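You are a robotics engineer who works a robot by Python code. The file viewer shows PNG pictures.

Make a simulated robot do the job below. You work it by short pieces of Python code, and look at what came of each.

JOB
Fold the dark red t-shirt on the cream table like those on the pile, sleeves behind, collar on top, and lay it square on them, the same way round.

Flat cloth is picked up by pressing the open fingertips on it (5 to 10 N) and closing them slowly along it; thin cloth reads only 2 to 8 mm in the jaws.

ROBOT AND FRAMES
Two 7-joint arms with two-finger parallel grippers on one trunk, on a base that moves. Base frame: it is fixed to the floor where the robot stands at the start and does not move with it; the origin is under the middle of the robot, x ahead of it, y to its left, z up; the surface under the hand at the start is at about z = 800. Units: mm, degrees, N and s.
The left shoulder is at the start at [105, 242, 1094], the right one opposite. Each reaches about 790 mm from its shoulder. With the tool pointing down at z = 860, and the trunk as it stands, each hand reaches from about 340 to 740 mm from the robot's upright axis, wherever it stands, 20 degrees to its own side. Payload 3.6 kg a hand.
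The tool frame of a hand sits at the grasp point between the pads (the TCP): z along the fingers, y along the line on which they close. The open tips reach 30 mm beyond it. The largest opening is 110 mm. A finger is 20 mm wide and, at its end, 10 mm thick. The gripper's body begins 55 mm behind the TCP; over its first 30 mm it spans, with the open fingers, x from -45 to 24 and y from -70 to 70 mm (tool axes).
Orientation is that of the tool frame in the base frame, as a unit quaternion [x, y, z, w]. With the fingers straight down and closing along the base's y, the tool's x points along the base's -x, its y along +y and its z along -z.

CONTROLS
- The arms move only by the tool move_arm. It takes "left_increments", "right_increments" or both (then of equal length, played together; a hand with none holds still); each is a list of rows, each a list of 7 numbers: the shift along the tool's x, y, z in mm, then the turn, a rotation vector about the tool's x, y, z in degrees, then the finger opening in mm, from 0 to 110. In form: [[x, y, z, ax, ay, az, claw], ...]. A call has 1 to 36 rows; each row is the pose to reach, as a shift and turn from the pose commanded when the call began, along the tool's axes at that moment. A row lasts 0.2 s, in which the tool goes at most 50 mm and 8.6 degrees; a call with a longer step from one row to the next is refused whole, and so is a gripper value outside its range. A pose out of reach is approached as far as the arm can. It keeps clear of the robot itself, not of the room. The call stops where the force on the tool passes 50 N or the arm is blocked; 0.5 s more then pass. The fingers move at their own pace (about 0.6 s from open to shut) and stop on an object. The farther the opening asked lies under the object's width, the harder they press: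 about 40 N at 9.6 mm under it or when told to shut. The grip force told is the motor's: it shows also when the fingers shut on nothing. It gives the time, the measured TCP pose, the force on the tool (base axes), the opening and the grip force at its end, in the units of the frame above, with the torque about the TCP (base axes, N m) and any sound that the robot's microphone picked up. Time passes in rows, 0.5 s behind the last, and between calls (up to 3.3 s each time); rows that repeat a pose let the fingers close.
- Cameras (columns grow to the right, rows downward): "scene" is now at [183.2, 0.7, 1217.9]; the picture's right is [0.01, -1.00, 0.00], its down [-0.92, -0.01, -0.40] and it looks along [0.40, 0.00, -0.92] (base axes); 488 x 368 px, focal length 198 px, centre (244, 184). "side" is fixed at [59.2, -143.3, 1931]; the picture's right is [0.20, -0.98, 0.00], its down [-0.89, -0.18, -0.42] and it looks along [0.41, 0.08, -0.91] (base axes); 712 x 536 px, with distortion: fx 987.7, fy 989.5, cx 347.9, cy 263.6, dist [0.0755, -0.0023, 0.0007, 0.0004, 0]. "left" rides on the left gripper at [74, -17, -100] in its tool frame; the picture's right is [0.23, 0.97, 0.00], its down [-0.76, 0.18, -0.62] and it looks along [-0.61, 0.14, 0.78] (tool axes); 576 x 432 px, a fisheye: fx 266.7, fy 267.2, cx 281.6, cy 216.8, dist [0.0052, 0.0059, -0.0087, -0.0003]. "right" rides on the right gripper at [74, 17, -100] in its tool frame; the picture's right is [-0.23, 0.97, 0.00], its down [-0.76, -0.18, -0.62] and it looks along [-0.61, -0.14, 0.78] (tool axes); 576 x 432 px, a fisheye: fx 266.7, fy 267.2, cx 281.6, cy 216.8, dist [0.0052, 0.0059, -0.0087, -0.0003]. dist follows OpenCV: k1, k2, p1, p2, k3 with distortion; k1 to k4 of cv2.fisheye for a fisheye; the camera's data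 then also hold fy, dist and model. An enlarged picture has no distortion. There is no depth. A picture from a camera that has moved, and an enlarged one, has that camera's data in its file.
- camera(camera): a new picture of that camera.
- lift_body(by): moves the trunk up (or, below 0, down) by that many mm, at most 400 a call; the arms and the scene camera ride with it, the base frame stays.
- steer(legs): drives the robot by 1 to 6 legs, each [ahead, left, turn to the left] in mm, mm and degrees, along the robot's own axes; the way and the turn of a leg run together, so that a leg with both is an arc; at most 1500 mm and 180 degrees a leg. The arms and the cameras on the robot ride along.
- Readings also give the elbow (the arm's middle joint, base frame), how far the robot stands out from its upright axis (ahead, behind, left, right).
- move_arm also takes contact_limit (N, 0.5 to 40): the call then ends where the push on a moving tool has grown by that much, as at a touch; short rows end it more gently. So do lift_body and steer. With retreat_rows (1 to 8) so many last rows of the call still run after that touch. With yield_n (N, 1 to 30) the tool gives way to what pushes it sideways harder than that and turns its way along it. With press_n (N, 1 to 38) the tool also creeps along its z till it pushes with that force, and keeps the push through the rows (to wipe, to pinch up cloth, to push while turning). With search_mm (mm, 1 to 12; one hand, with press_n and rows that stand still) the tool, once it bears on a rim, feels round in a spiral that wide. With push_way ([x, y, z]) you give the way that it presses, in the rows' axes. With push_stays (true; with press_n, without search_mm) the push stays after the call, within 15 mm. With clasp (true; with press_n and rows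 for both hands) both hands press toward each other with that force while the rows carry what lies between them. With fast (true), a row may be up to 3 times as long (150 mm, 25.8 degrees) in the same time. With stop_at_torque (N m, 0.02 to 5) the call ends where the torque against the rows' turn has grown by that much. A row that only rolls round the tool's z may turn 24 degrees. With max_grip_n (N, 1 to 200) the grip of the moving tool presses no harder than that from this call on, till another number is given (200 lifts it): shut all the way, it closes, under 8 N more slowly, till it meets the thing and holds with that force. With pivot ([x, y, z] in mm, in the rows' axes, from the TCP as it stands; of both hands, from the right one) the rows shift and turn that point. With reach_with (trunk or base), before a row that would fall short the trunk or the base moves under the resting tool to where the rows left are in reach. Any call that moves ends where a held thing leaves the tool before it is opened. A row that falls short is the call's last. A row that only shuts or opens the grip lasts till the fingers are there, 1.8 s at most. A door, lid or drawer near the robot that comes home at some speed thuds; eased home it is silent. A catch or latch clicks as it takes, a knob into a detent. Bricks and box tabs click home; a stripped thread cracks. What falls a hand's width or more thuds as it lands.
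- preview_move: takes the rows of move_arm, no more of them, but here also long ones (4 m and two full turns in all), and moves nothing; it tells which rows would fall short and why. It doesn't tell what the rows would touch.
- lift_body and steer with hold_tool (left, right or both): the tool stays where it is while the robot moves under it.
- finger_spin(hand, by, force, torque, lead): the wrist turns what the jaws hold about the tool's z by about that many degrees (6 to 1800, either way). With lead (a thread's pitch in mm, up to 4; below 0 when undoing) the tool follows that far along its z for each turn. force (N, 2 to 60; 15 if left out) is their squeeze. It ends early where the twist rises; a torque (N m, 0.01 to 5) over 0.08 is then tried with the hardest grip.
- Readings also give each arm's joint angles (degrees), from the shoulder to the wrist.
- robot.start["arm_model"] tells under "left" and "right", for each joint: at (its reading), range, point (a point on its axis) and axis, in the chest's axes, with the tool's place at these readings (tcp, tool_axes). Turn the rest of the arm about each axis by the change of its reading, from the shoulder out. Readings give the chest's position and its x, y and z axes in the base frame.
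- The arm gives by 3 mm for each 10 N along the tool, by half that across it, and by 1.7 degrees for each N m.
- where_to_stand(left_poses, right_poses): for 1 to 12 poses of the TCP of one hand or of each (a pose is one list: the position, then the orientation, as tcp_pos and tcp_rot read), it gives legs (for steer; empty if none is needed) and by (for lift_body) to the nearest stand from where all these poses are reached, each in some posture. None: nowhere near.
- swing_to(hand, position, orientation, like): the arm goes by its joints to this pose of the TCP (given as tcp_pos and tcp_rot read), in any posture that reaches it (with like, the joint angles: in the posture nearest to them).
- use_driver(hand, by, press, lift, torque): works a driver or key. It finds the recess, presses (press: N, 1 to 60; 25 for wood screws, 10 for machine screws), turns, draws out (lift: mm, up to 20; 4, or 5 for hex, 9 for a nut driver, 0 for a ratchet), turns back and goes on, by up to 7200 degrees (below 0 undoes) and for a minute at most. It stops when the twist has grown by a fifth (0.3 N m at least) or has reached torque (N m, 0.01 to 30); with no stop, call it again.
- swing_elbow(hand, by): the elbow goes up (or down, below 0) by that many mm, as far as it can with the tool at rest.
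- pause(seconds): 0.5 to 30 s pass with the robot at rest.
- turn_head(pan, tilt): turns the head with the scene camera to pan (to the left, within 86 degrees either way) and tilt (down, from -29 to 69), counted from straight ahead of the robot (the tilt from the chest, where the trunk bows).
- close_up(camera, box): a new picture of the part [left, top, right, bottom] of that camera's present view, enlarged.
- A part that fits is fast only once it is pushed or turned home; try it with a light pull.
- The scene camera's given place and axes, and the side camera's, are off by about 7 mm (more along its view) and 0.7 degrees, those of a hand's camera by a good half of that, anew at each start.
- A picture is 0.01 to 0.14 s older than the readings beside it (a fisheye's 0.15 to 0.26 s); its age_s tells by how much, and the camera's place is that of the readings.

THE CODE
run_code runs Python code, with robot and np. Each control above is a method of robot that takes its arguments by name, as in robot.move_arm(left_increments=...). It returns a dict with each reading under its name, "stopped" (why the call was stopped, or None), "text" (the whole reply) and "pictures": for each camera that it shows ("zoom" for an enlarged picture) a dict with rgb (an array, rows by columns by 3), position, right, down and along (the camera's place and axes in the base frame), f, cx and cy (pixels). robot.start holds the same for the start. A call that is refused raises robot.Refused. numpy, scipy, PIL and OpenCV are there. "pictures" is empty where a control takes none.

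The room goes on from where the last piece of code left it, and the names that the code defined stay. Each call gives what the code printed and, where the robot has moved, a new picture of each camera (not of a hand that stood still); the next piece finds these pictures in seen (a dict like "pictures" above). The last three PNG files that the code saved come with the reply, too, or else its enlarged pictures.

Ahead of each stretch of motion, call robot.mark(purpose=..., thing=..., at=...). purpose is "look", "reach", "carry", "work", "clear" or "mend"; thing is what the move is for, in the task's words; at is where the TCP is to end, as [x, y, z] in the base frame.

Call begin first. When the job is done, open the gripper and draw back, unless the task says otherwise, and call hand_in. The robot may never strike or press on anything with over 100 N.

Request:
begin()

```text
The code runs in /workdir/runs/start0.
time: 0.0
left_tcp_pos: [428.3, 206.2, 1069.3]
left_tcp_rot: [0.001, 1.0, 0.003, -0.004]
left_force: [0.0, 0.0, 0.0]
left_ft_torque: [0.0, 0.0, 0.0]
left_grip_width: 110.2
left_grip_force: 0.2
left_joint angles: [134.0, 49.2, -93.8, 116.5, 158.8, -122.3, 110.7]
left_elbow: [300.9, 459.1, 1206.0]
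right_tcp_pos: [447.2, -178.5, 1128.4]
right_tcp_rot: [0.001, 1.0, 0.002, -0.001]
right_force: [0.0, 0.0, 0.0]
right_ft_torque: [0.0, 0.0, 0.0]
right_grip_width: 110.2
right_grip_force: 0.1
right_joint angles: [139.7, 40.9, -93.3, 104.5, -103.9, 128.2, -159.4]
right_elbow: [313.0, -424.1, 1242.0]
trunk travel left (down, up): [-212.0, 551.0]
robot x, y, heading: [0.8, -0.3, 0.1]
stands out: [500.0, 270.0, 520.0, 490.0]
chest position: [86.3, -0.1, 1098.4]
chest axes: [[0.9711, 0.0, -0.2385], [0.0, 1.0, 0.0], [0.2385, 0.0, 0.9711]]
head pan, tilt: [0.6, 66.4]
at 0 s; pictures: scene, right, left, side
```

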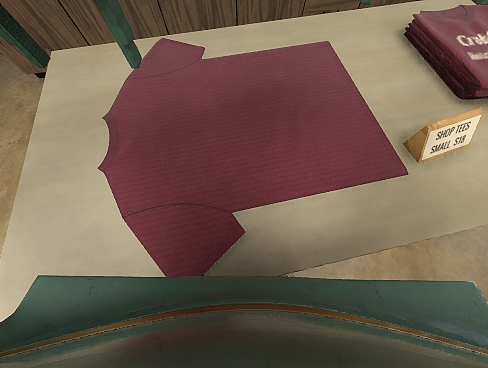

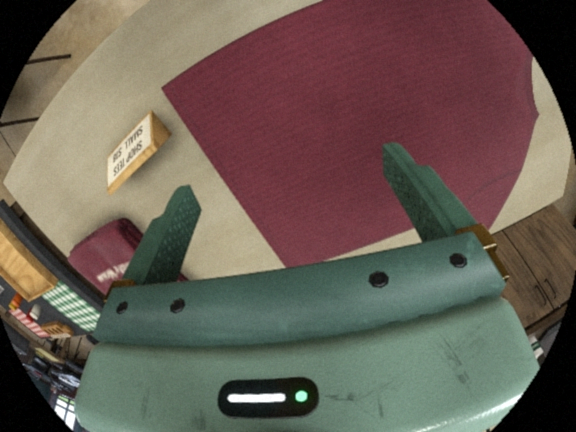

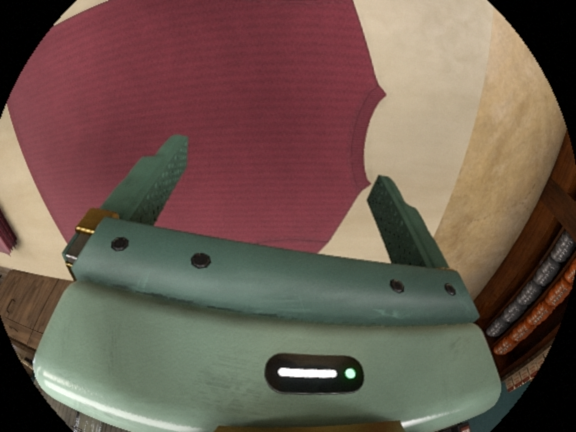

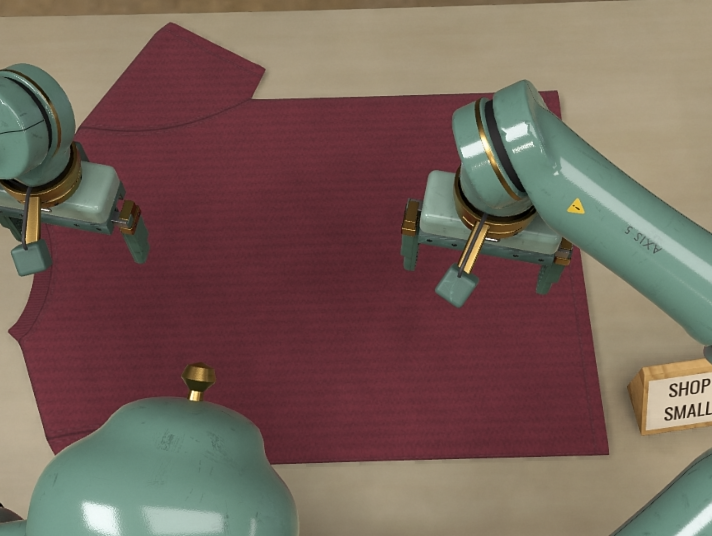

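```python
import numpy as np, cv2
from PIL import Image
print(robot.start.keys())
for k,p in robot.start['pictures'].items():
    print(k,{a:(b if a!='rgb' else b.shape) for a,b in p.items()})
print(robot.start['arm_model'])
r=robot.close_up(camera='scene',box=[368,0,488,120])
Image.fromarray(r['pictures']['zoom']['rgb']).save('z1.png')
print({a:(b if a!='rgb' else b.shape) for a,b in r['pictures']['zoom'].items()})
r=robot.close_up(camera='scene',box=[60,20,260,200])
Image.fromarray(r['pictures']['zoom']['rgb']).save('z2.png')
r=robot.close_up(camera='right',box=[40,180,200,310])
Image.fromarray(r['pictures']['zoom']['rgb']).save('z3.png')
```

```text
dict_keys(['stopped', 'text', 'time', 'left_tcp_pos', 'left_tcp_rot', 'left_force', 'left_ft_torque', 'left_grip_width', 'left_grip_force', 'left_joint angles', 'left_elbow', 'right_tcp_pos', 'right_tcp_rot', 'right_force', 'right_ft_torque', 'right_grip_width', 'right_grip_force', 'right_joint angles', 'right_elbow', 'trunk travel left (down, up)', 'robot x, y, heading', 'stands out', 'chest position', 'chest axes', 'head pan, tilt', 'pictures', 'arm_model'])
scene {'position': array([1.8320e+02, 7.0000e-01, 1.2179e+03]), 'right': array([ 0.0101, -0.9999,  0.    ]), 'down': array([-0.9169, -0.0093, -0.399 ]), 'along': array([ 0.399 ,  0.004 , -0.9169]), 'f': 197.5, 'cx': 244.0, 'cy': 184.0, 'age_s': 0.022, 'rgb': (368, 488, 3)}
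right {'position': array([ 374.9, -161. , 1229. ]), 'right': array([0.229 , 0.9734, 0.0028]), 'down': array([ 0.7626, -0.1812,  0.621 ]), 'along': array([ 0.605 , -0.1401, -0.7838]), 'f': 266.7, 'cx': 281.6, 'cy': 216.8, 'fy': 267.2, 'dist': array([ 0.0052,  0.0059, -0.0087, -0.0003]), 'model': 'fisheye', 'age_s': 0.175, 'rgb': (432, 576, 3)}
left {'position': array([ 354.8,  188.6, 1170.4]), 'right': array([-0.2238,  0.9746,  0.0074]), 'down': array([0.7671, 0.1715, 0.6183]), 'along': array([ 0.6012,  0.1441, -0.786 ]), 'f': 266.7, 'cx': 281.6, 'cy': 216.8, 'fy': 267.2, 'dist': array([ 0.0052,  0.0059, -0.0087, -0.0003]), 'model': 'fisheye', 'age_s': 0.242, 'rgb': (432, 576, 3)}
side {'position': array([  59.2, -143.3, 1931. ]), 'right': array([ 0.1979, -0.9802,  0.    ]), 'down': array([-0.888 , -0.1793, -0.4234]), 'along': array([ 0.415 ,  0.0838, -0.906 ]), 'f': 987.7, 'cx': 347.9, 'cy': 263.6, 'fy': 989.5, 'dist': array([ 0.0755, -0.0023,  0.0007,  0.0004,  0.    ]), 'model': 'radial', 'age_s': 0.112, 'rgb': (536, 712, 3)}
{'left': {'at': [133.99, 49.24, -93.78, 116.5, 158.84, -122.31, 110.66], 'range': [[-66.0, 170.0], [-23.0, 147.0], [-147.0, 147.0], [2.0, 144.0], [-164.0, 164.0], [-164.0, 164.0], [-172.0, 172.0]], 'point': [[19.3, 173.7, 0.2], [19.3, 241.7, 0.2], [63.2, 312.6, 42.6], [182.9, 459.0, 155.7], [232.1, 385.4, 194.5], [294.4, 205.0, 238.6], [307.1, 205.3, 185.1]], 'axis': [[0.0, -1.0, 0.0], [-0.695, 0.0, 0.719], [-0.4695, -0.7574, -0.4538], [0.6576, 0.043, -0.7521], [-0.3177, 0.9211, -0.2251], [-0.9035, 0.305, 0.3012], [-0.2311, -0.0054, 0.9729]], 'slides': [False, False, False, False, False, False, False], 'tcp': [338.3, 206.0, 53.7], 'tool_axes': [[-0.9729, 0.0026, -0.2311], [0.0013, 1.0, 0.0058], [0.2311, 0.0054, -0.9729]]}, 'right': {'at': [139.66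, 40.87, -93.3, 104.46, -103.95, 128.16, -159.41], 'range': [[-66.0, 170.0], [-23.0, 147.0], [-147.0, 147.0], [2.0, 144.0], [-164.0, 164.0], [-164.0, 164.0], [-172.0, 172.0]], 'point': [[19.3, -173.7, 0.1], [19.3, -241.7, 0.1], [65.1, -303.0, 54.1], [185.5, -423.9, 193.5], [233.1, -354.5, 241.0], [297.6, -179.3, 300.2], [310.6, -179.1, 246.8]], 'axis': [[0.0, -1.0, 0.0], [0.7626, 0.0, -0.6468], [0.4891, -0.6544, 0.5767], [-0.737, 0.0435, 0.6745], [0.3296, 0.8943, 0.3025], [-0.1772, 0.8124, -0.5555], [0.2367, 0.003, -0.9716]], 'slides': [False, False, False, False, False, False, False], 'tcp': [342.6, -178.7, 115.6], 'tool_axes': [[-0.9716, 0.0011, -0.2367], [0.0004, 1.0, 0.0032], [0.2367, 0.003, -0.9716]]}}
{'position': array([1.8320e+02, 7.0000e-01, 1.2179e+03]), 'right': array([ 0.0101, -0.9999,  0.    ]), 'down': array([-0.9169, -0.0093, -0.399 ]), 'along': array([ 0.399 ,  0.004 , -0.9169]), 'f': 605.7, 'cx': -260.3, 'cy': 564.3, 'age_s': 0.022, 'rgb': (368, 488, 3)}
at 0 s; pictures: z1.png, z2.png, z3.png
```

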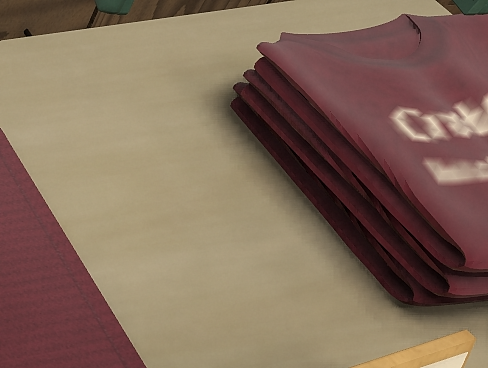

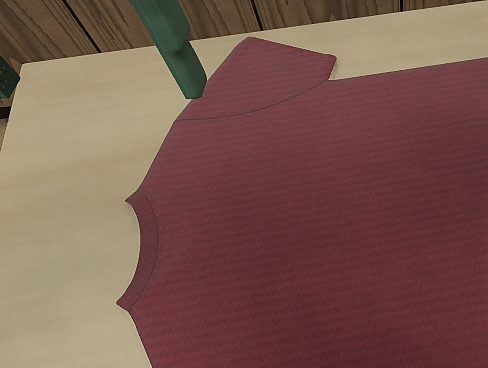

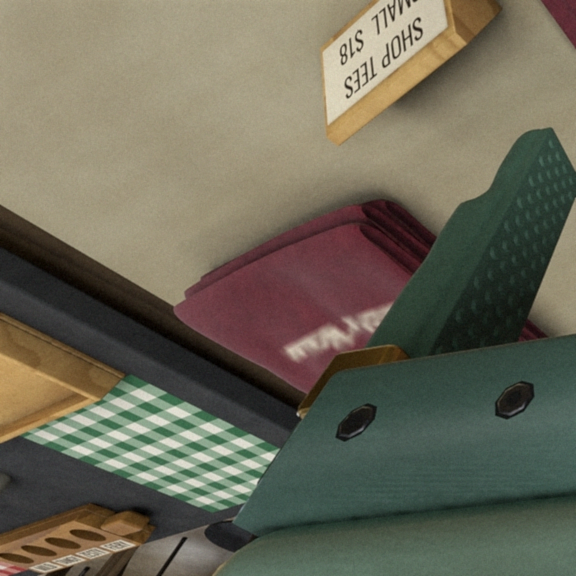

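```python
S0=robot.start['pictures']
robot.mark(purpose='look',thing='the pile of folded t-shirts',at=[447,-178,1128])
r=robot.turn_head(pan=-42,tilt=45)
print(r['text'])
P1=r['pictures'].get('scene') or robot.camera(camera='scene')['pictures']['scene']
print({a:(b if a!='rgb' else b.shape) for a,b in P1.items()})
```

```text
time: 1.5
left_tcp_pos: [428.6, 206.2, 1069.3]
left_tcp_rot: [0.002, 1.0, 0.003, -0.004]
left_force: [-0.4, 0.0, 0.1]
left_ft_torque: [-0.01, -0.05, 0.0]
left_grip_width: 110.2
left_grip_force: 0.1
left_joint angles: [134.0, 49.2, -93.8, 116.4, 158.9, -122.3, 110.6]
left_elbow: [300.9, 459.1, 1206.0]
right_tcp_pos: [447.5, -178.4, 1128.3]
right_tcp_rot: [0.001, 1.0, 0.002, -0.002]
right_force: [0.0, 0.0, 0.1]
right_ft_torque: [-0.01, -0.01, 0.01]
right_grip_width: 110.2
right_grip_force: 0.0
right_joint angles: [139.6, 40.8, -93.3, 104.4, -104.0, 128.2, -159.4]
right_elbow: [313.0, -424.1, 1242.0]
trunk travel left (down, up): [-212.0, 551.0]
robot x, y, heading: [0.8, -0.3, 0.1]
stands out: [500.0, 270.0, 520.0, 490.0]
chest position: [86.3, -0.1, 1098.4]
chest axes: [[0.9711, 0.0, -0.2385], [0.0, 1.0, 0.0], [0.2385, 0.0, 0.9711]]
head pan, tilt: [-42.0, 45.0]
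{'position': array([ 185.9,  -58.2, 1246.2]), 'right': array([-6.688e-01, -7.434e-01,  4.000e-04]), 'down': array([-0.5259,  0.4727, -0.7071]), 'along': array([ 0.5255, -0.4731, -0.7071]), 'f': 197.5, 'cx': 244.0, 'cy': 184.0, 'age_s': 0.016, 'rgb': (368, 488, 3)}
at 2 s; pictures: scene, side
```

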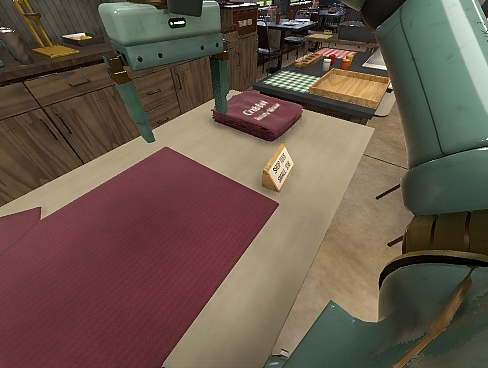

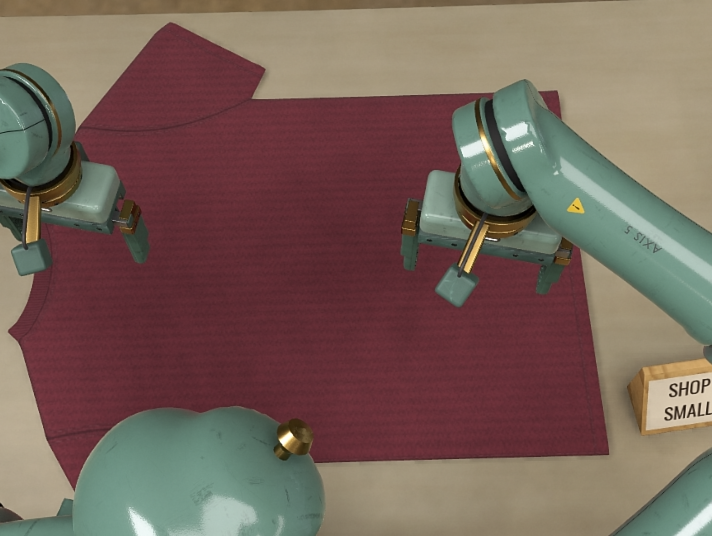

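```python
def ray(p,u,v):
    K=np.array([[p['f'],0,p['cx']],[0,p.get('fy',p['f']),p['cy']],[0,0,1.]])
    m=p.get('model')
    if m=='fisheye':
        x,y=cv2.fisheye.undistortPoints(np.array([[[u,v]]],float),K,np.array(p['dist'],float))[0,0]
    elif m=='radial':
        x,y=cv2.undistortPoints(np.array([[[u,v]]],float),K,np.array(p['dist'],float))[0,0]
    else:
        x,y=(u-p['cx'])/p['f'],(v-p['cy'])/p.get('fy',p['f'])
    d=np.array(p['along'])+x*np.array(p['right'])+y*np.array(p['down'])
    return d/np.linalg.norm(d)
def onz(p,u,v,z=800):
    d=ray(p,u,v);o=np.array(p['position'],float)
    return o+d*(z-o[2])/d[2]
def proj(p,X):
    X=np.atleast_2d(np.array(X,float))-np.array(p['position'])
    c=np.stack([X@np.array(p['right']),X@np.array(p['down']),X@np.array(p['along'])],1)
    fx=p['f'];fy=p.get('fy',fx);m=p.get('model')
    if m=='fisheye':
        r=np.hypot(c[:,0],c[:,1]);th=np.arctan2(r,c[:,2]);k=p['dist']
        td=th*(1+k[0]*th**2+k[1]*th**4+k[2]*th**6+k[3]*th**8)
        x=c[:,0]/np.maximum(r,1e-9)*td;y=c[:,1]/np.maximum(r,1e-9)*td
    else:
        zz=np.where(c[:,2]>1,c[:,2],np.nan)
        x=c[:,0]/zz;y=c[:,1]/zz
        if m=='radial':
            k1,k2,p1,p2,k3=p['dist'];r2=x*x+y*y;f=1+k1*r2+k2*r2**2+k3*r2**3
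            x,y=x*f+2*p1*x*y+p2*(r2+2*x*x),y*f+p1*(r2+2*y*y)+2*p2*x*y
    return np.stack([fx*x+p['cx'],fy*y+p['cy']],1)
def ortho(p,x0,x1,y0,y1,z=800,s=1.0,grid=100,name=None):
    # picture: up = +x, left = +y
    xs=np.arange(x1,x0,-1/s);ys=np.arange(y1,y0,-1/s)
    X,Y=np.meshgrid(xs,ys,indexing='ij')
    uv=proj(p,np.stack([X.ravel(),Y.ravel(),np.full(X.size,z)],1)).reshape(*X.shape,2).astype(np.float32)
    uv=np.nan_to_num(uv,nan=-10)
    im=cv2.remap(np.ascontiguousarray(p['rgb']),uv[...,0],uv[...,1],cv2.INTER_CUBIC)
    if grid:
        ov=im.copy()
        for x in range(int(np.ceil(x0/grid))*grid,int(x1),grid):
            r=int((x1-x)*s);cv2.line(ov,(0,r),(im.shape[1],r),(0,255,255),1);cv2.putText(im,str(x),(2,r-2),0,0.4,(255,255,0),1);cv2.putText(ov,str(x),(2,r-2),0,0.4,(255,255,0),1)
        for y in range(int(np.ceil(y0/grid))*grid,int(y1),grid):
            c=int((y1-y)*s);cv2.line(ov,(c,0),(c,im.shape[0]),(0,255,255),1);cv2.putText(im,str(y),(c+2,12),0,0.4,(255,255,0),1);cv2.putText(ov,str(y),(c+2,12),0,0.4,(255,255,0),1)
        im=cv2.addWeighted(im,0.7,ov,0.3,0)
    if name: Image.fromarray(im).save(name)
    return im
def zoom(cam,box,name=None):
    p=robot.close_up(camera=cam,box=box)['pictures']['zoom']
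    if name: Image.fromarray(p['rgb']).save(name)
    return p
Zp=zoom('scene',[205,75,315,157],'z1.png')
ortho(S0['scene'],50,1000,-800,500,s=0.8,name='o1.png')
ortho(seen['side'],50,1000,-800,500,s=0.8,name='o2.png')
```

```text
at 2 s; pictures: z1.png, o1.png, o2.png
```

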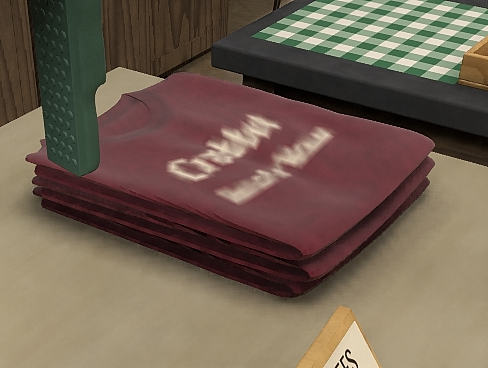

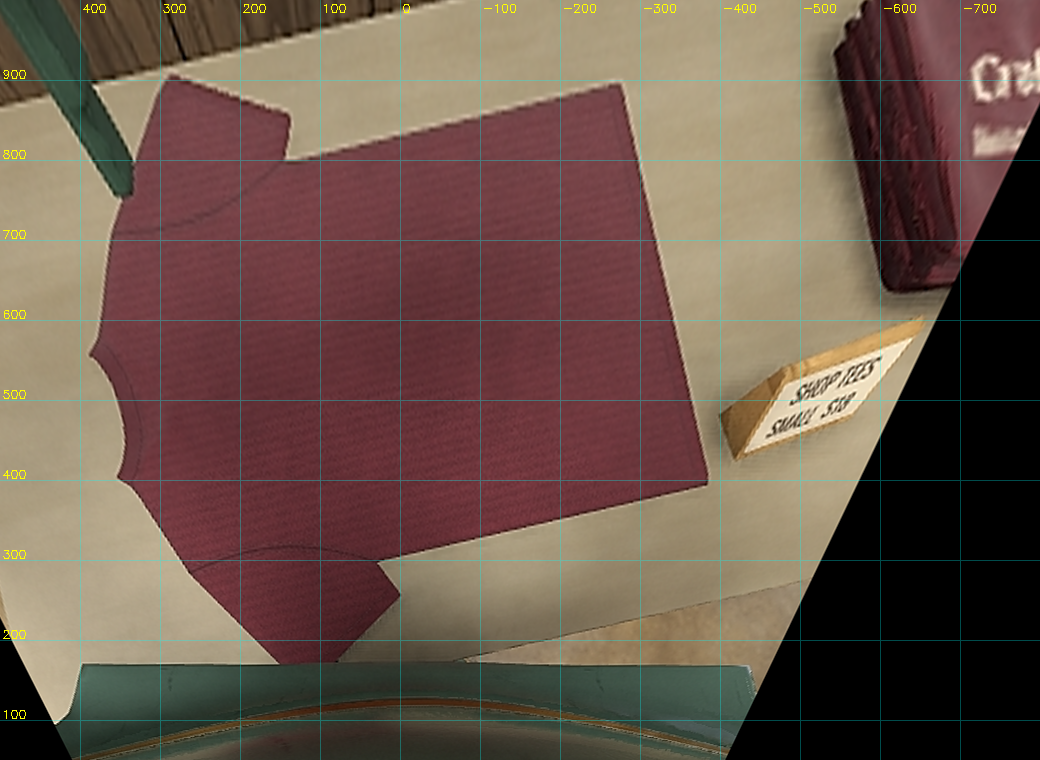

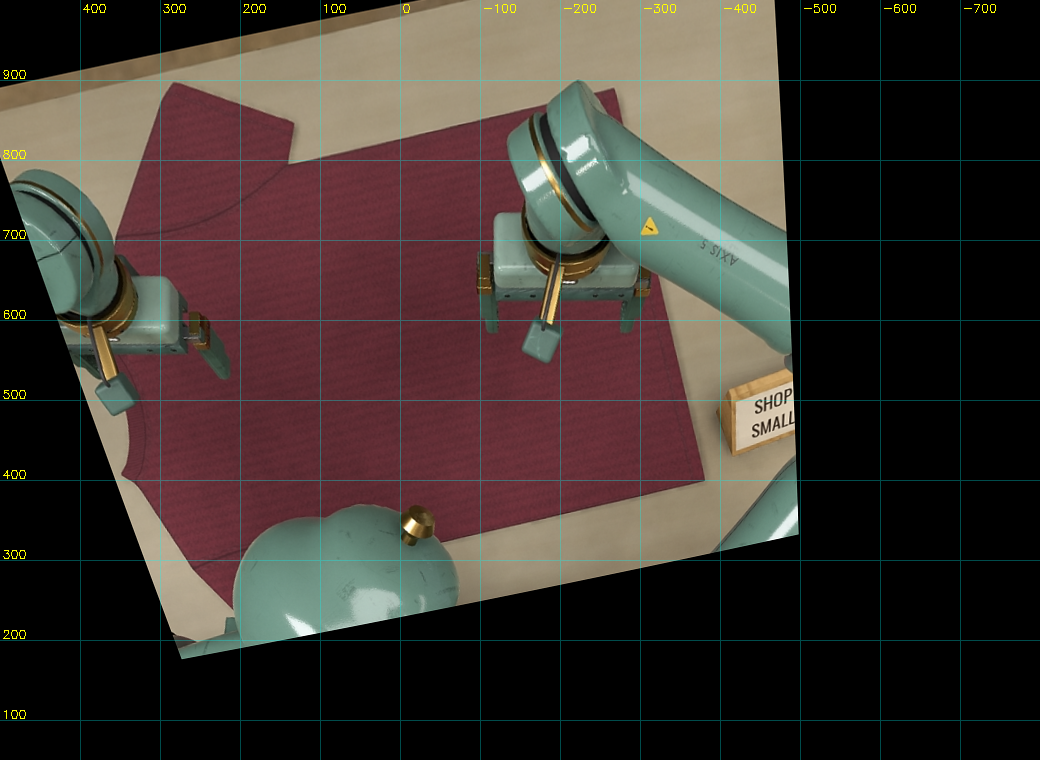

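```python
ortho(Zp,500,1200,-1050,-450,z=800,s=1.2,name='o1.png',grid=50)
ortho(Zp,500,1200,-1050,-450,z=860,s=1.2,name='o2.png',grid=50)
ortho(P1,0,1300,-1200,300,z=800,s=0.7,name='o3.png')
```

```text
at 2 s; pictures: o1.png, o2.png, o3.png
```

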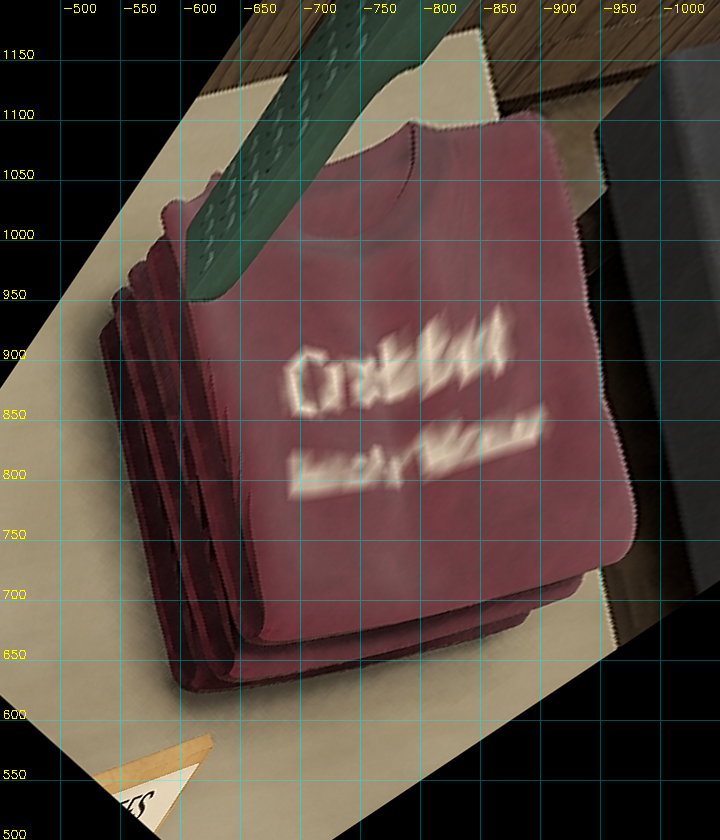

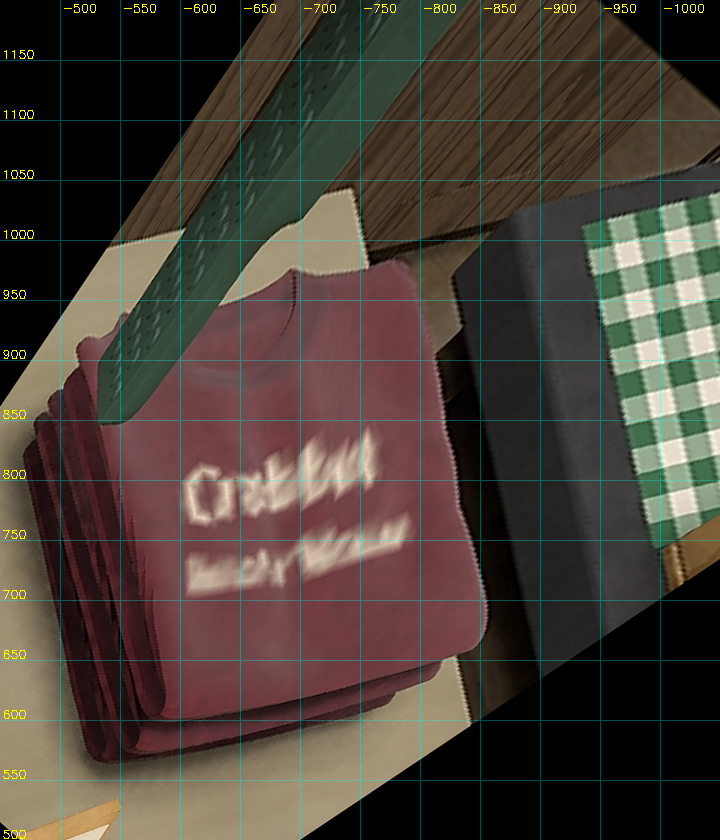

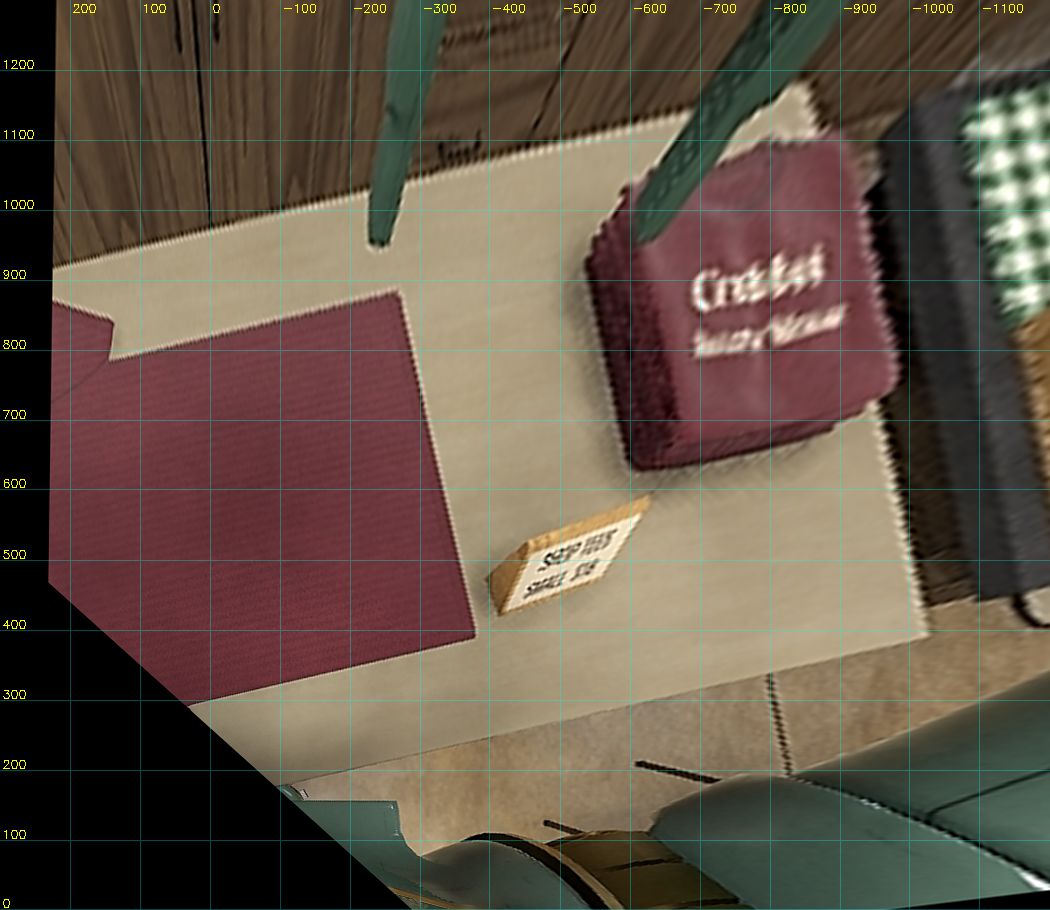

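```python
from scipy.spatial.transform import Rotation as Ro, Slerp
TH=np.radians(12.8)
EA=np.array([np.cos(TH),np.sin(TH),0]);EB=np.array([-np.sin(TH),np.cos(TH),0]);EZ=np.array([0,0,1.])
RT=np.stack([EA,EB,EZ],1)
def W(a,b,z): return RT@np.array([a,b,z],float)
def T(p): return RT.T@np.array(p,float)
def orthoT(p,a0,a1,b0,b1,z=800,s=1.0,grid=50,name=None):
    q=dict(p)
    for k in ('position','right','down','along'): q[k]=T(p[k])
    return ortho(q,a0,a1,b0,b1,z,s,grid,name)
R0=Ro.from_quat([0,1,0,0])
def ori(yaw=0,tilt=0,tdir=0):
    # yaw about vertical in table frame; then fingers lean by tilt toward table direction tdir (0=+a, 90=+b)
    d=np.array([np.cos(np.radians(tdir)+TH),np.sin(np.radians(tdir)+TH),0])
    ax=np.cross(-EZ,d)
    return Ro.from_rotvec(ax*np.radians(tilt))*Ro.from_rotvec(EZ*(np.radians(yaw)+TH))*R0
def pose(a,b,z,R): return list(W(a,b,z))+list(R.as_quat())
sc=S0['scene'];sd=S0['side']
for n,uv in dict(hemF=(329,40.5),hemN=(408.5,174),pitF=(201,59),pitN=(232,212),cufF1=(163,38),cufF2=(205,47),cufN2=(245.5,232),shF=(132,70),shN=(122,217),colF=(102,118),colN=(98,168),tabFL=(50,51)).items():
    print(n,T(onz(sc,*uv)).round())
for n,uv in dict(hemF=(557,90.5),hemN=(609,454.5),pitF=(252,98),cufF1=(170,22),cufF2=(266,68),shN=(47,437),colN=(8,331)).items():
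    print('side',n,T(onz(sd,*uv)).round())
for tilt in (0,20,35,50):
  for yawL,yawR in ((0,0),(90,-90)):
    if tilt and yawL: continue
    r=robot.where_to_stand(left_poses=[pose(860,90,830,ori(yawL,tilt))],right_poses=[pose(790,-435,830,ori(yawR,tilt))])
    print(tilt,yawL,r['text'])
orthoT(S0['scene'],100,1000,-750,500,s=0.9,name='o1.png')
orthoT(Zp,400,1000,-1150,-600,z=843,s=1.5,name='o2.png')
```

```text
hemF [ 812. -471.  800.]
hemN [ 300. -463.  800.]
pitF [810. -36. 800.]
pitN [297. -39. 800.]
cufF1 [944.  76. 800.]
cufF2 [867. -57. 800.]
cufN2 [249. -58. 800.]
shF [804. 178. 800.]
shN [336. 194. 800.]
colF [628. 255. 800.]
colN [471. 254. 800.]
tabFL [953. 440. 800.]
side hemF [ 808. -458.  800.]
side hemN [ 305. -460.  800.]
side pitF [807. -41. 800.]
side cufF1 [937.  77. 800.]
side cufF2 [856. -59. 800.]
side shN [342. 188. 800.]
side colN [474. 249. 800.]
0 0 legs: [[1050.0, 0.0, 0.0]]
by: 0.0
0 90 legs: [[1050.0, 0.0, 0.0]]
by: 0.0
20 0 legs: [[1050.0, 0.0, 0.0]]
by: 0.0
35 0 legs: [[1050.0, 0.0, 0.0]]
by: 0.0
50 0 legs: []
by: -200.0
at 2 s; pictures: scene, side, o1.png, o2.png
```

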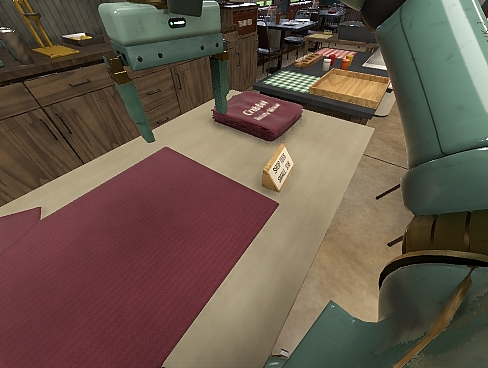

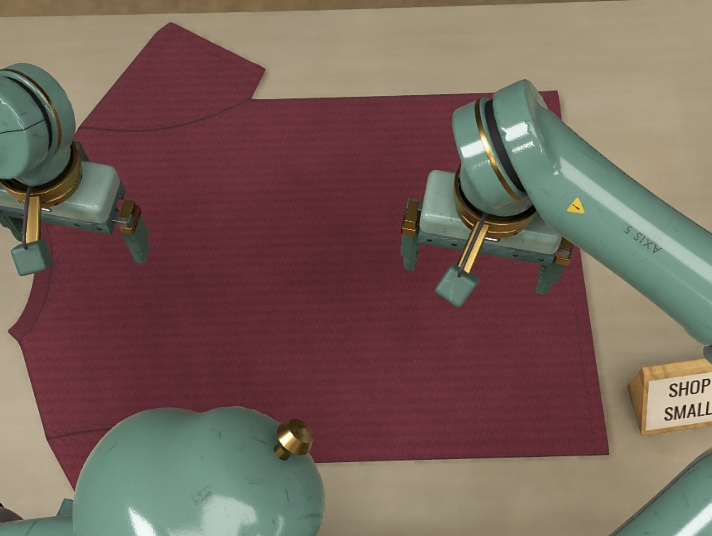

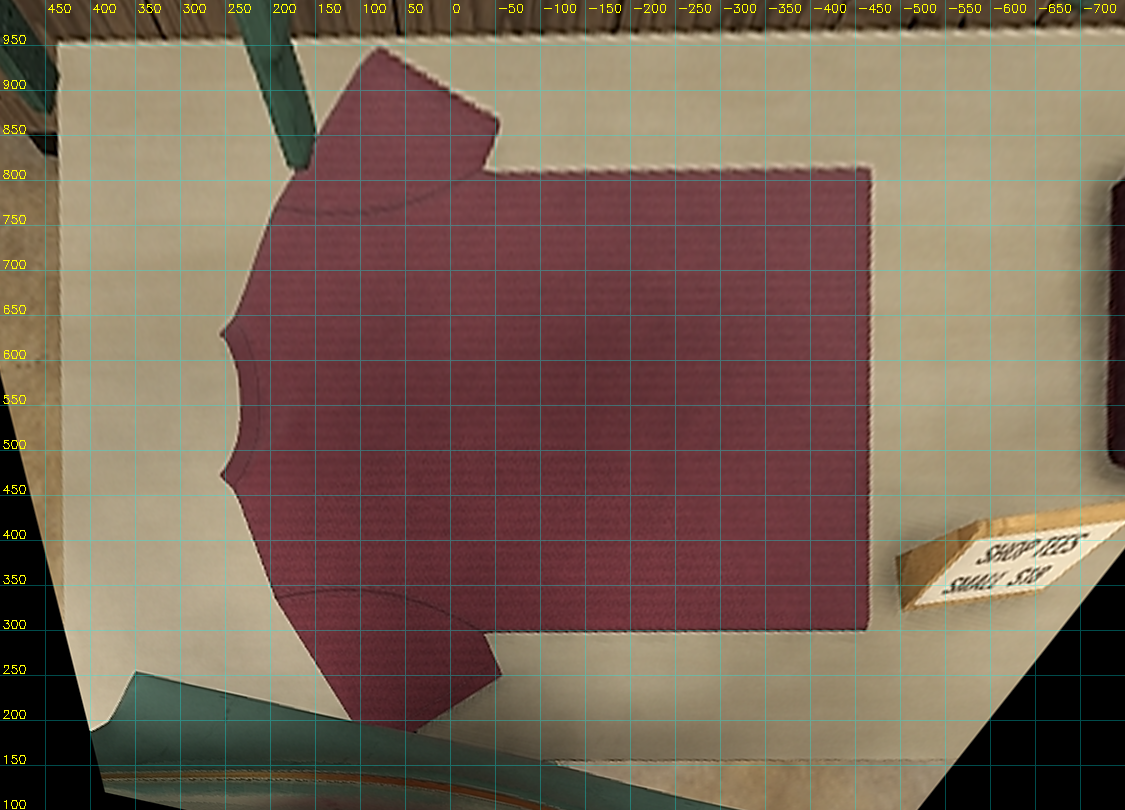

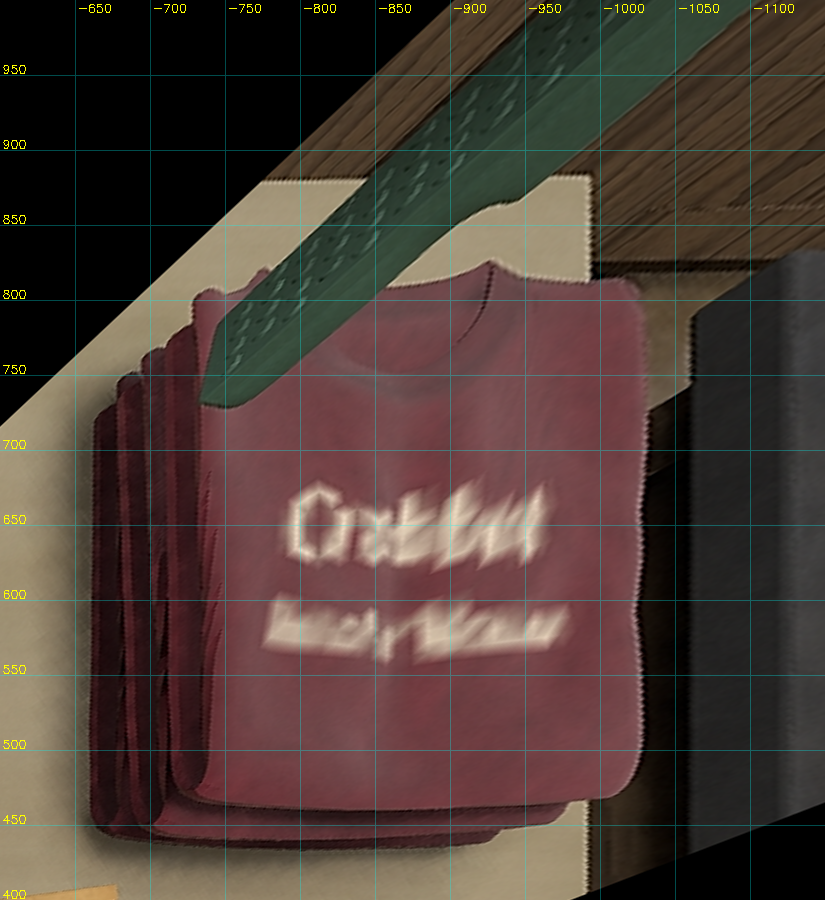

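```python
def oriB(yaw=0,tilt=0): return Ro.from_euler('y',-tilt,degrees=True)*Ro.from_euler('z',yaw,degrees=True)*R0
for tilt in (0,15,30,45):
    out=[]
    for x in range(660,960,20):
        r=robot.where_to_stand(left_poses=[[x,242,830]+list(oriB(0,tilt).as_quat())])
        out.append((x,r.get('legs'),r.get('by')))
    print(tilt,out)
```

```text
0 [(660, [], -200.0), (680, [[0.0, 0.0, -30.0]], 0.0), (700, [[0.0, 0.0, -30.0]], 0.0), (720, [[0.0, 75.0, 0.0], [0.0, 0.0, -60.0]], 0.0), (740, [[0.0, 75.0, 0.0], [0.0, 0.0, -60.0]], 0.0), (760, [[0.0, 75.0, 0.0], [0.0, 0.0, -60.0]], 0.0), (780, [[1050.0, 0.0, 0.0]], 0.0), (800, [[1050.0, 0.0, 0.0]], 0.0), (820, [[1050.0, 0.0, 0.0]], 0.0), (840, [[1050.0, 0.0, 0.0]], 0.0), (860, [[1050.0, 0.0, 0.0]], 0.0), (880, [[1050.0, 0.0, 0.0]], 0.0), (900, [[1050.0, 0.0, 0.0]], 0.0), (920, [[1050.0, 0.0, 0.0]], 0.0), (940, [[1050.0, 0.0, 0.0]], 100.0)]
15 [(660, [], -100.0), (680, [], -100.0), (700, [], -200.0), (720, [], -200.0), (740, [[0.0, 0.0, -30.0]], 0.0), (760, [[0.0, 75.0, 0.0], [0.0, 0.0, -60.0]], 0.0), (780, [[0.0, 75.0, 0.0], [0.0, 0.0, -60.0]], 0.0), (800, [[0.0, 75.0, 0.0], [0.0, 0.0, -60.0]], 0.0), (820, [[0.0, 75.0, 0.0], [0.0, 0.0, -60.0]], 0.0), (840, [[1050.0, 0.0, 0.0]], 0.0), (860, [[1050.0, 0.0, 0.0]], 0.0), (880, [[1050.0, 0.0, 0.0]], 0.0), (900, [[1050.0, 0.0, 0.0]], 0.0), (920, [[1050.0, 0.0, 0.0]], 0.0), (940, [[1050.0, 0.0, 0.0]], 0.0)]
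30 [(660, [], 0.0), (680, [], -100.0), (700, [], -100.0), (720, [], -100.0), (740, [], -200.0), (760, [], -200.0), (780, [], -200.0), (800, [], -200.0), (820, [[0.0, 75.0, 0.0], [0.0, 0.0, -60.0]], 0.0), (840, [[0.0, 75.0, 0.0], [0.0, 0.0, -60.0]], 0.0), (860, [[0.0, 75.0, 0.0], [0.0, 0.0, -60.0]], 0.0), (880, [[1050.0, 0.0, 0.0]], 0.0), (900, [[1050.0, 0.0, 0.0]], 0.0), (920, [[1050.0, 0.0, 0.0]], 0.0), (940, [[1050.0, 0.0, 0.0]], 0.0)]
45 [(660, [], 0.0), (680, [], 0.0), (700, [], 0.0), (720, [], -100.0), (740, [], -100.0), (760, [], -100.0), (780, [], -200.0), (800, [], -200.0), (820, [], -200.0), (840, [], -200.0), (860, [], -200.0), (880, [], -200.0), (900, [[0.0, 75.0, 0.0], [0.0, 0.0, -60.0]], 0.0), (920, [[1050.0, 0.0, 0.0]], 0.0), (940, [[1050.0, 0.0, 0.0]], 0.0)]
at 2 s; pictures: scene, side
```

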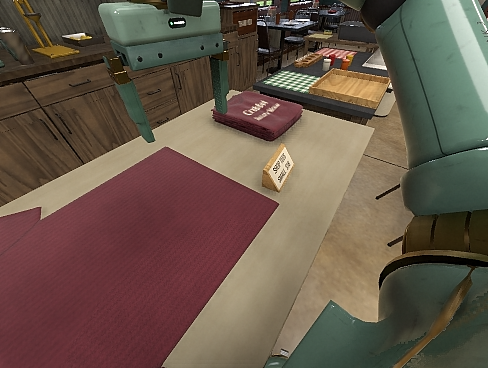

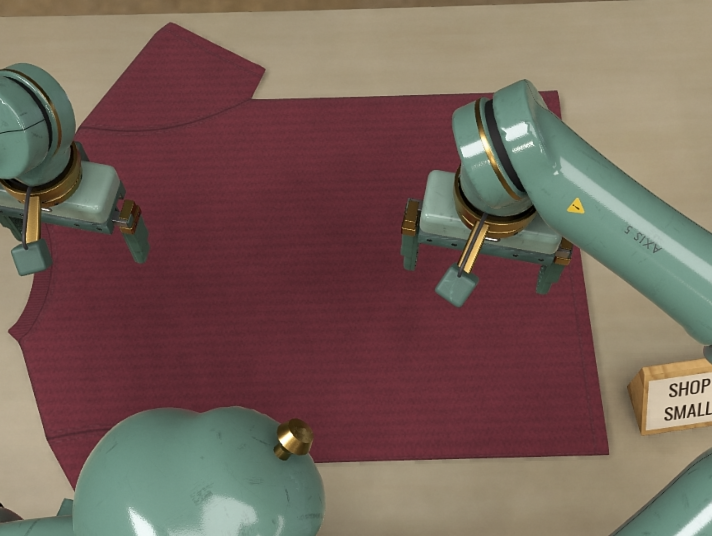

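```python
ST=r if False else robot.start
def rel(p0,R0_,p,R,claw):
    d=R0_.inv().apply(np.array(p,float)-p0)
    rv=np.degrees((R0_.inv()*R).as_rotvec())
    return [float(x) for x in (*d,*rv,claw)]
pL=np.array(ST['left_tcp_pos']);RL=Ro.from_quat(ST['left_tcp_rot'])
pR=np.array(ST['right_tcp_pos']);RR=Ro.from_quat(ST['right_tcp_rot'])
for x,t in ((680,0),(720,0),(760,0),(800,0),(800,30),(850,30),(900,45),(940,45)):
    r=robot.preview_move(left_increments=[rel(pL,RL,[x,242,830],oriB(0,t),60)])
    print(x,t,r['text'])
print(r.keys())
m=ST['arm_model']['left'];P=np.array(m['point']);print(np.linalg.norm(P[3]-P[1]),np.linalg.norm(P[5]-P[3]),np.linalg.norm(np.array(m['tcp'])-P[5]))
```

```text
680 0 every row is in reach
720 0 left hand would fall short: row 1 (row 1: the arm is stretched; short by 19.0 mm and 0.0 degrees; the last pose is in reach with the trunk moved by -150.0 mm; with reach_with the robot looks for a place from which the rows are in reach)
760 0 left hand would fall short: row 1 (row 1: the arm is stretched; short by 65.0 mm and 0.0 degrees; the last pose is in reach with the trunk moved by -150.0 mm; with reach_with the robot looks for a place from which the rows are in reach)
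800 0 left hand would fall short: row 1 (row 1: the arm is stretched; short by 110.0 mm and 0.0 degrees; no clear posture reaches the last pose from here; it does with the base 100.0 mm ahead and 0.0 to the left and the trunk moved by -150.0; with reach_with the robot looks for a place from which the rows are in reach)
800 30 left hand would fall short: row 1 (row 1: the arm is stretched; short by 6.0 mm and 0.0 degrees; the last pose is in reach with the trunk moved by -100.0 mm; with reach_with the robot looks for a place from which the rows are in reach)
850 30 left hand would fall short: row 1 (row 1: the arm is stretched; short by 72.0 mm and 4.0 degrees; the last pose is in reach with the trunk moved by -150.0 mm; with reach_with the robot looks for a place from which the rows are in reach)
900 45 left hand would fall short: row 1 (row 1: the arm is stretched; short by 91.0 mm and 8.0 degrees; the last pose is in reach with the trunk moved by -150.0 mm; with reach_with the robot looks for a place from which the rows are in reach)
940 45 left hand would fall short: row 1 (row 1: the arm is stretched; short by 141.0 mm and 12.0 degrees; no clear posture reaches the last pose from here; it does with the base 100.0 mm ahead and 0.0 to the left and the trunk moved by -150.0; with reach_with the robot looks for a place from which the rows are in reach)
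dict_keys(['stopped', 'text', 'left hand would fall short', 'pictures'])
313.3121446736465 289.51797871634847 190.04267941701937
at 2 s; pictures: scene, side
```

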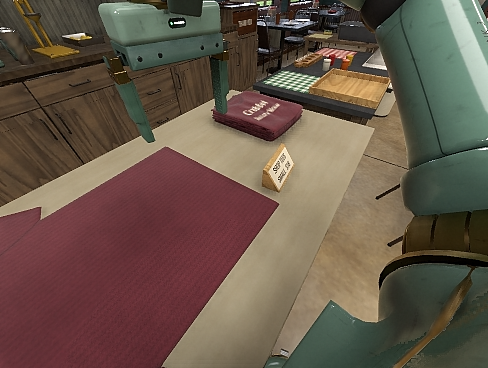

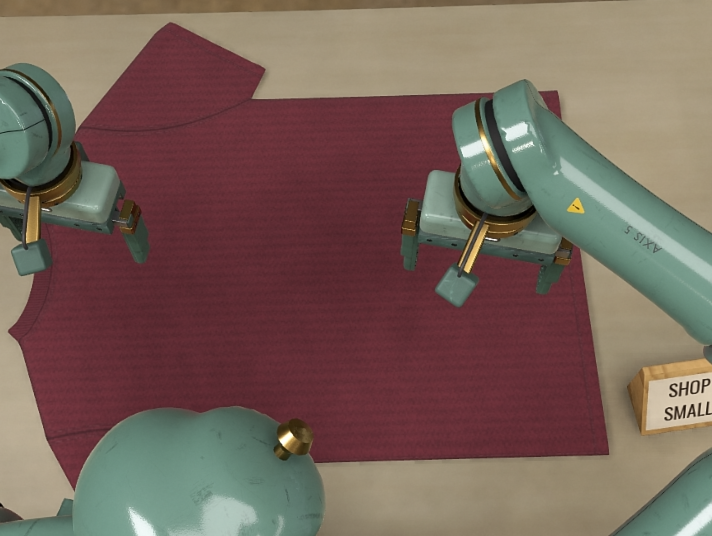

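```python
ST=robot.start
def cur(h,st=None):
    st=st or ST
    return np.array(st[h+'_tcp_pos'],float),Ro.from_quat(st[h+'_tcp_rot'])
def virt(p,R,stand):
    # pose as it would be relative to the robot if it stood at stand=(a,b,heading in table frame)
    x,y,hd=ST['robot x, y, heading']
    Rs=Ro.from_euler('z',TH+np.radians(stand[2]));Rn=Ro.from_euler('z',hd,degrees=True)
    q=Rn*Rs.inv()
    return q.apply(np.array(p)-W(stand[0],stand[1],0))+np.array([x,y,0]),q*R
def pv(L=None,Rr=None,stand=None):
    kw={}
    for h,ws in (('left',L),('right',Rr)):
        if ws is None: continue
        p0,r0=cur(h);rows=[]
        for (a,b,z,R,c) in ws:
            p=W(a,b,z)
            if stand is not None: p,R=virt(p,R,stand)
            rows.append(rel(p0,r0,p,R,c))
        kw[h+'_increments']=rows
    return robot.preview_move(**kw)['text']
V=ori(-90)
L=[(210,68,900,V,44),(210,68,830,V,44),(10,68,855,V,0),(60,68,930,V,0),(200,68,970,V,0),(372,68,845,V,0)]
Rr=[(330,-440,900,V,44),(330,-440,830,V,44),(130,-440,855,V,0),(150,-440,870,V,0),(200,-440,880,V,0),(260,-440,845,V,0)]
for s in ((-310,-185,0),(-280,-185,0),(-280,-210,0)):
    print(s,pv(L,Rr,s))
L=[(690,68,900,V,44),(690,68,830,V,44),(500,68,970,V,0),(325,68,850,V,0),(270,68,850,V,0)]
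Rr=[(575,-440,900,V,44),(575,-440,830,V,44),(500,-440,880,V,0),(440,-440,845,V,0),(390,-440,845,V,0)]
for s in ((0,-185,0),(0,-210,0)):
    print(s,pv(L,Rr,s))
r=robot.where_to_stand(left_poses=[pose(10,68,855,V),pose(330,68,845,V)],right_poses=[pose(130,-440,855,V),pose(330,-440,830,V)]);print(r['text'])
r=robot.where_to_stand(left_poses=[pose(-60,68,855,V)],right_poses=[pose(-60,-440,855,V)]);print(r['text'])
z=zoom('side',[600,340,712,450],'z1.png')
```

```text
(-310, -185, 0) left hand would fall short: row 3 (row 3: joint 4 at its end (1 is at the shoulder); short by 22.0 mm and 0.0 degrees; another posture of the arm reaches the last pose; with reach_with the robot looks for a place from which the rows are in reach)
(-280, -185, 0) left hand would fall short: row 3, 4 (row 3: joint 4 at its end (1 is at the shoulder); short by 52.0 mm and 0.0 degrees; another posture of the arm reaches the last pose; with reach_with the robot looks for a place from which the rows are in reach)
(-280, -210, 0) left hand would fall short: row 3, 4 (row 3: joint 4 at its end (1 is at the shoulder); short by 49.0 mm and 0.0 degrees; another posture of the arm reaches the last pose; with reach_with the robot looks for a place from which the rows are in reach)
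(0, -185, 0) left hand would fall short: row 4, 5 (row 4: joint 4 at its end (1 is at the shoulder); short by 22.0 mm and 0.0 degrees; the last pose is in reach with the trunk moved by 100.0 mm; with reach_with the robot looks for a place from which the rows are in reach)
(0, -210, 0) left hand would fall short: row 4, 5 (row 4: joint 4 at its end (1 is at the shoulder); short by 19.0 mm and 0.0 degrees; the last pose is in reach with the trunk moved by 100.0 mm; with reach_with the robot looks for a place from which the rows are in reach)
legs: [[0.0, -150.0, 0.0]]
by: 200.0
legs: [[0.0, -75.0, 0.0]]
by: 300.0
at 2 s; pictures: scene, side, z1.png
```

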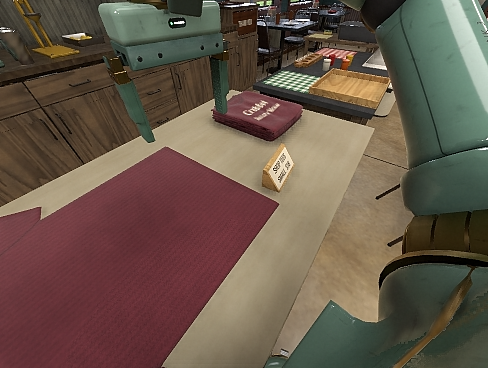

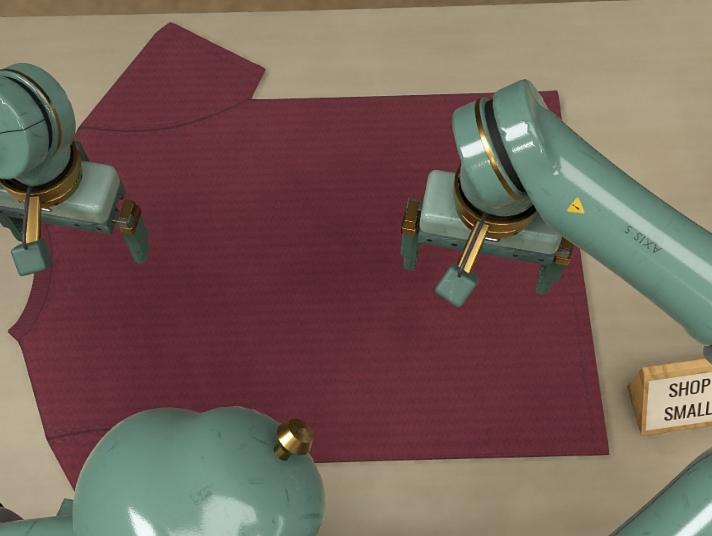

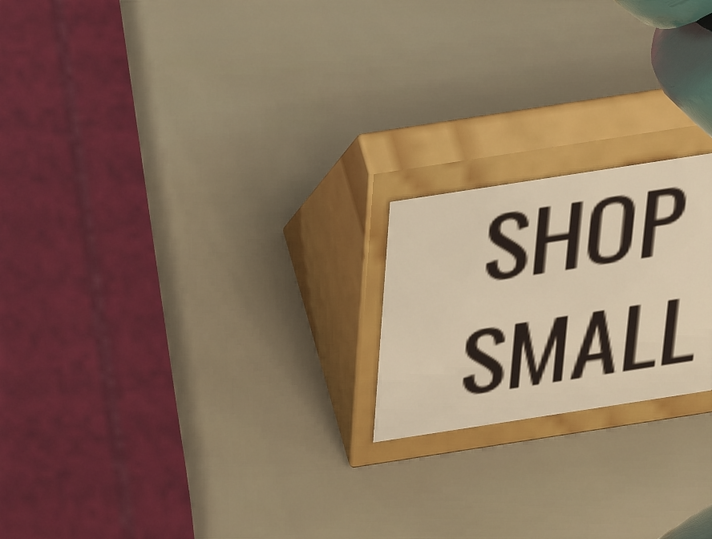

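```python
def upd(r):
    global ST
    ST=r; return r
def show(r):
    s='t %.1f stopped %s | robot T %s hd %.1f chest %s'%(r['time'],r['stopped'],T(list(r['robot x, y, heading'][:2])+[0])[:2].round(1),r['robot x, y, heading'][2]-np.degrees(TH),T(r['chest position']).round())
    for h in ('left','right'):
        p,R=cur(h,r)
        s+='\n %s T %s z-axis %s y-axis %s F %s w %.1f g %.1f q %s'%(h,T(p).round(1),T(R.apply([0,0,1])).round(2),T(R.apply([0,1,0])).round(2),T(r[h+'_force']).round(1),r[h+'_grip_width'],r[h+'_grip_force'],np.round(r[h+'_joint angles']).astype(int).tolist())
    print(s)
    extra=[l for l in r['text'].split('\n') if not any(l.startswith(k) for k in ('time','left_','right_','trunk travel','robot x','stands out','chest ','head pan'))]
    if extra: print(' >>',extra)
def leg_to(a,b,hd):
    x,y,h=ST['robot x, y, heading']
    d=W(a,b,0)[:2]-np.array([x,y]);th=np.radians(hd+np.degrees(TH)-h);h=np.radians(h)
    c,s=np.cos(h+th/2),np.sin(h+th/2)
    k=1 if abs(th)<1e-6 else (th/2)/np.sin(th/2)
    return [float(k*(c*d[0]+s*d[1])),float(k*(-s*d[0]+c*d[1])),float(np.degrees(th))]
lg=leg_to(-300,-190,0);print(lg)
robot.mark(purpose='reach',thing='near sleeve and hem of the dark red t-shirt',at=list(W(210,68,830)))
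show(upd(robot.steer(legs=[lg])))
show(upd(robot.turn_head(pan=0,tilt=42)))
Pc=robot.camera(camera='scene')['pictures']['scene']
orthoT(Pc,100,1000,-1150,500,s=0.7,name='o1.png')
```

```text
[-278.47609798379017, -222.08119987428617, 12.700000000000003]
t 4.4 stopped None | robot T [-300.7 -193.6] hd -0.5 chest [-216. -191. 1098.]
 left T [ 127.6   13.3 1069.7] z-axis [-0.01  0.   -1.  ] y-axis [0.01 1.   0.  ] F [-0.1 -0.5 -0.1] w 110.2 g 0.0 q [134, 49, -94, 116, 159, -122, 111]
 right T [ 144.8 -371.3 1128.8] z-axis [-0.  0. -1.] y-axis [0. 1. 0.] F [-0.2  0.  -0.1] w 110.2 g 0.1 q [140, 41, -93, 104, -104, 128, -160]
t 5.9 stopped None | robot T [-300.8 -193.6] hd -0.5 chest [-215. -191. 1098.]
 left T [ 128.1   13.5 1069.3] z-axis [-0.01  0.   -1.  ] y-axis [0.01 1.   0.  ] F [ 0.1 -0.1  0. ] w 110.2 g 0.1 q [134, 49, -94, 116, 159, -122, 111]
 right T [ 145.3 -371.1 1128.5] z-axis [-0.  0. -1.] y-axis [0. 1. 0.] F [-0.1  0.  -0.2] w 110.2 g 0.0 q [140, 41, -93, 104, -104, 128, -160]
at 6 s; pictures: scene, right, left, side, o1.png
```

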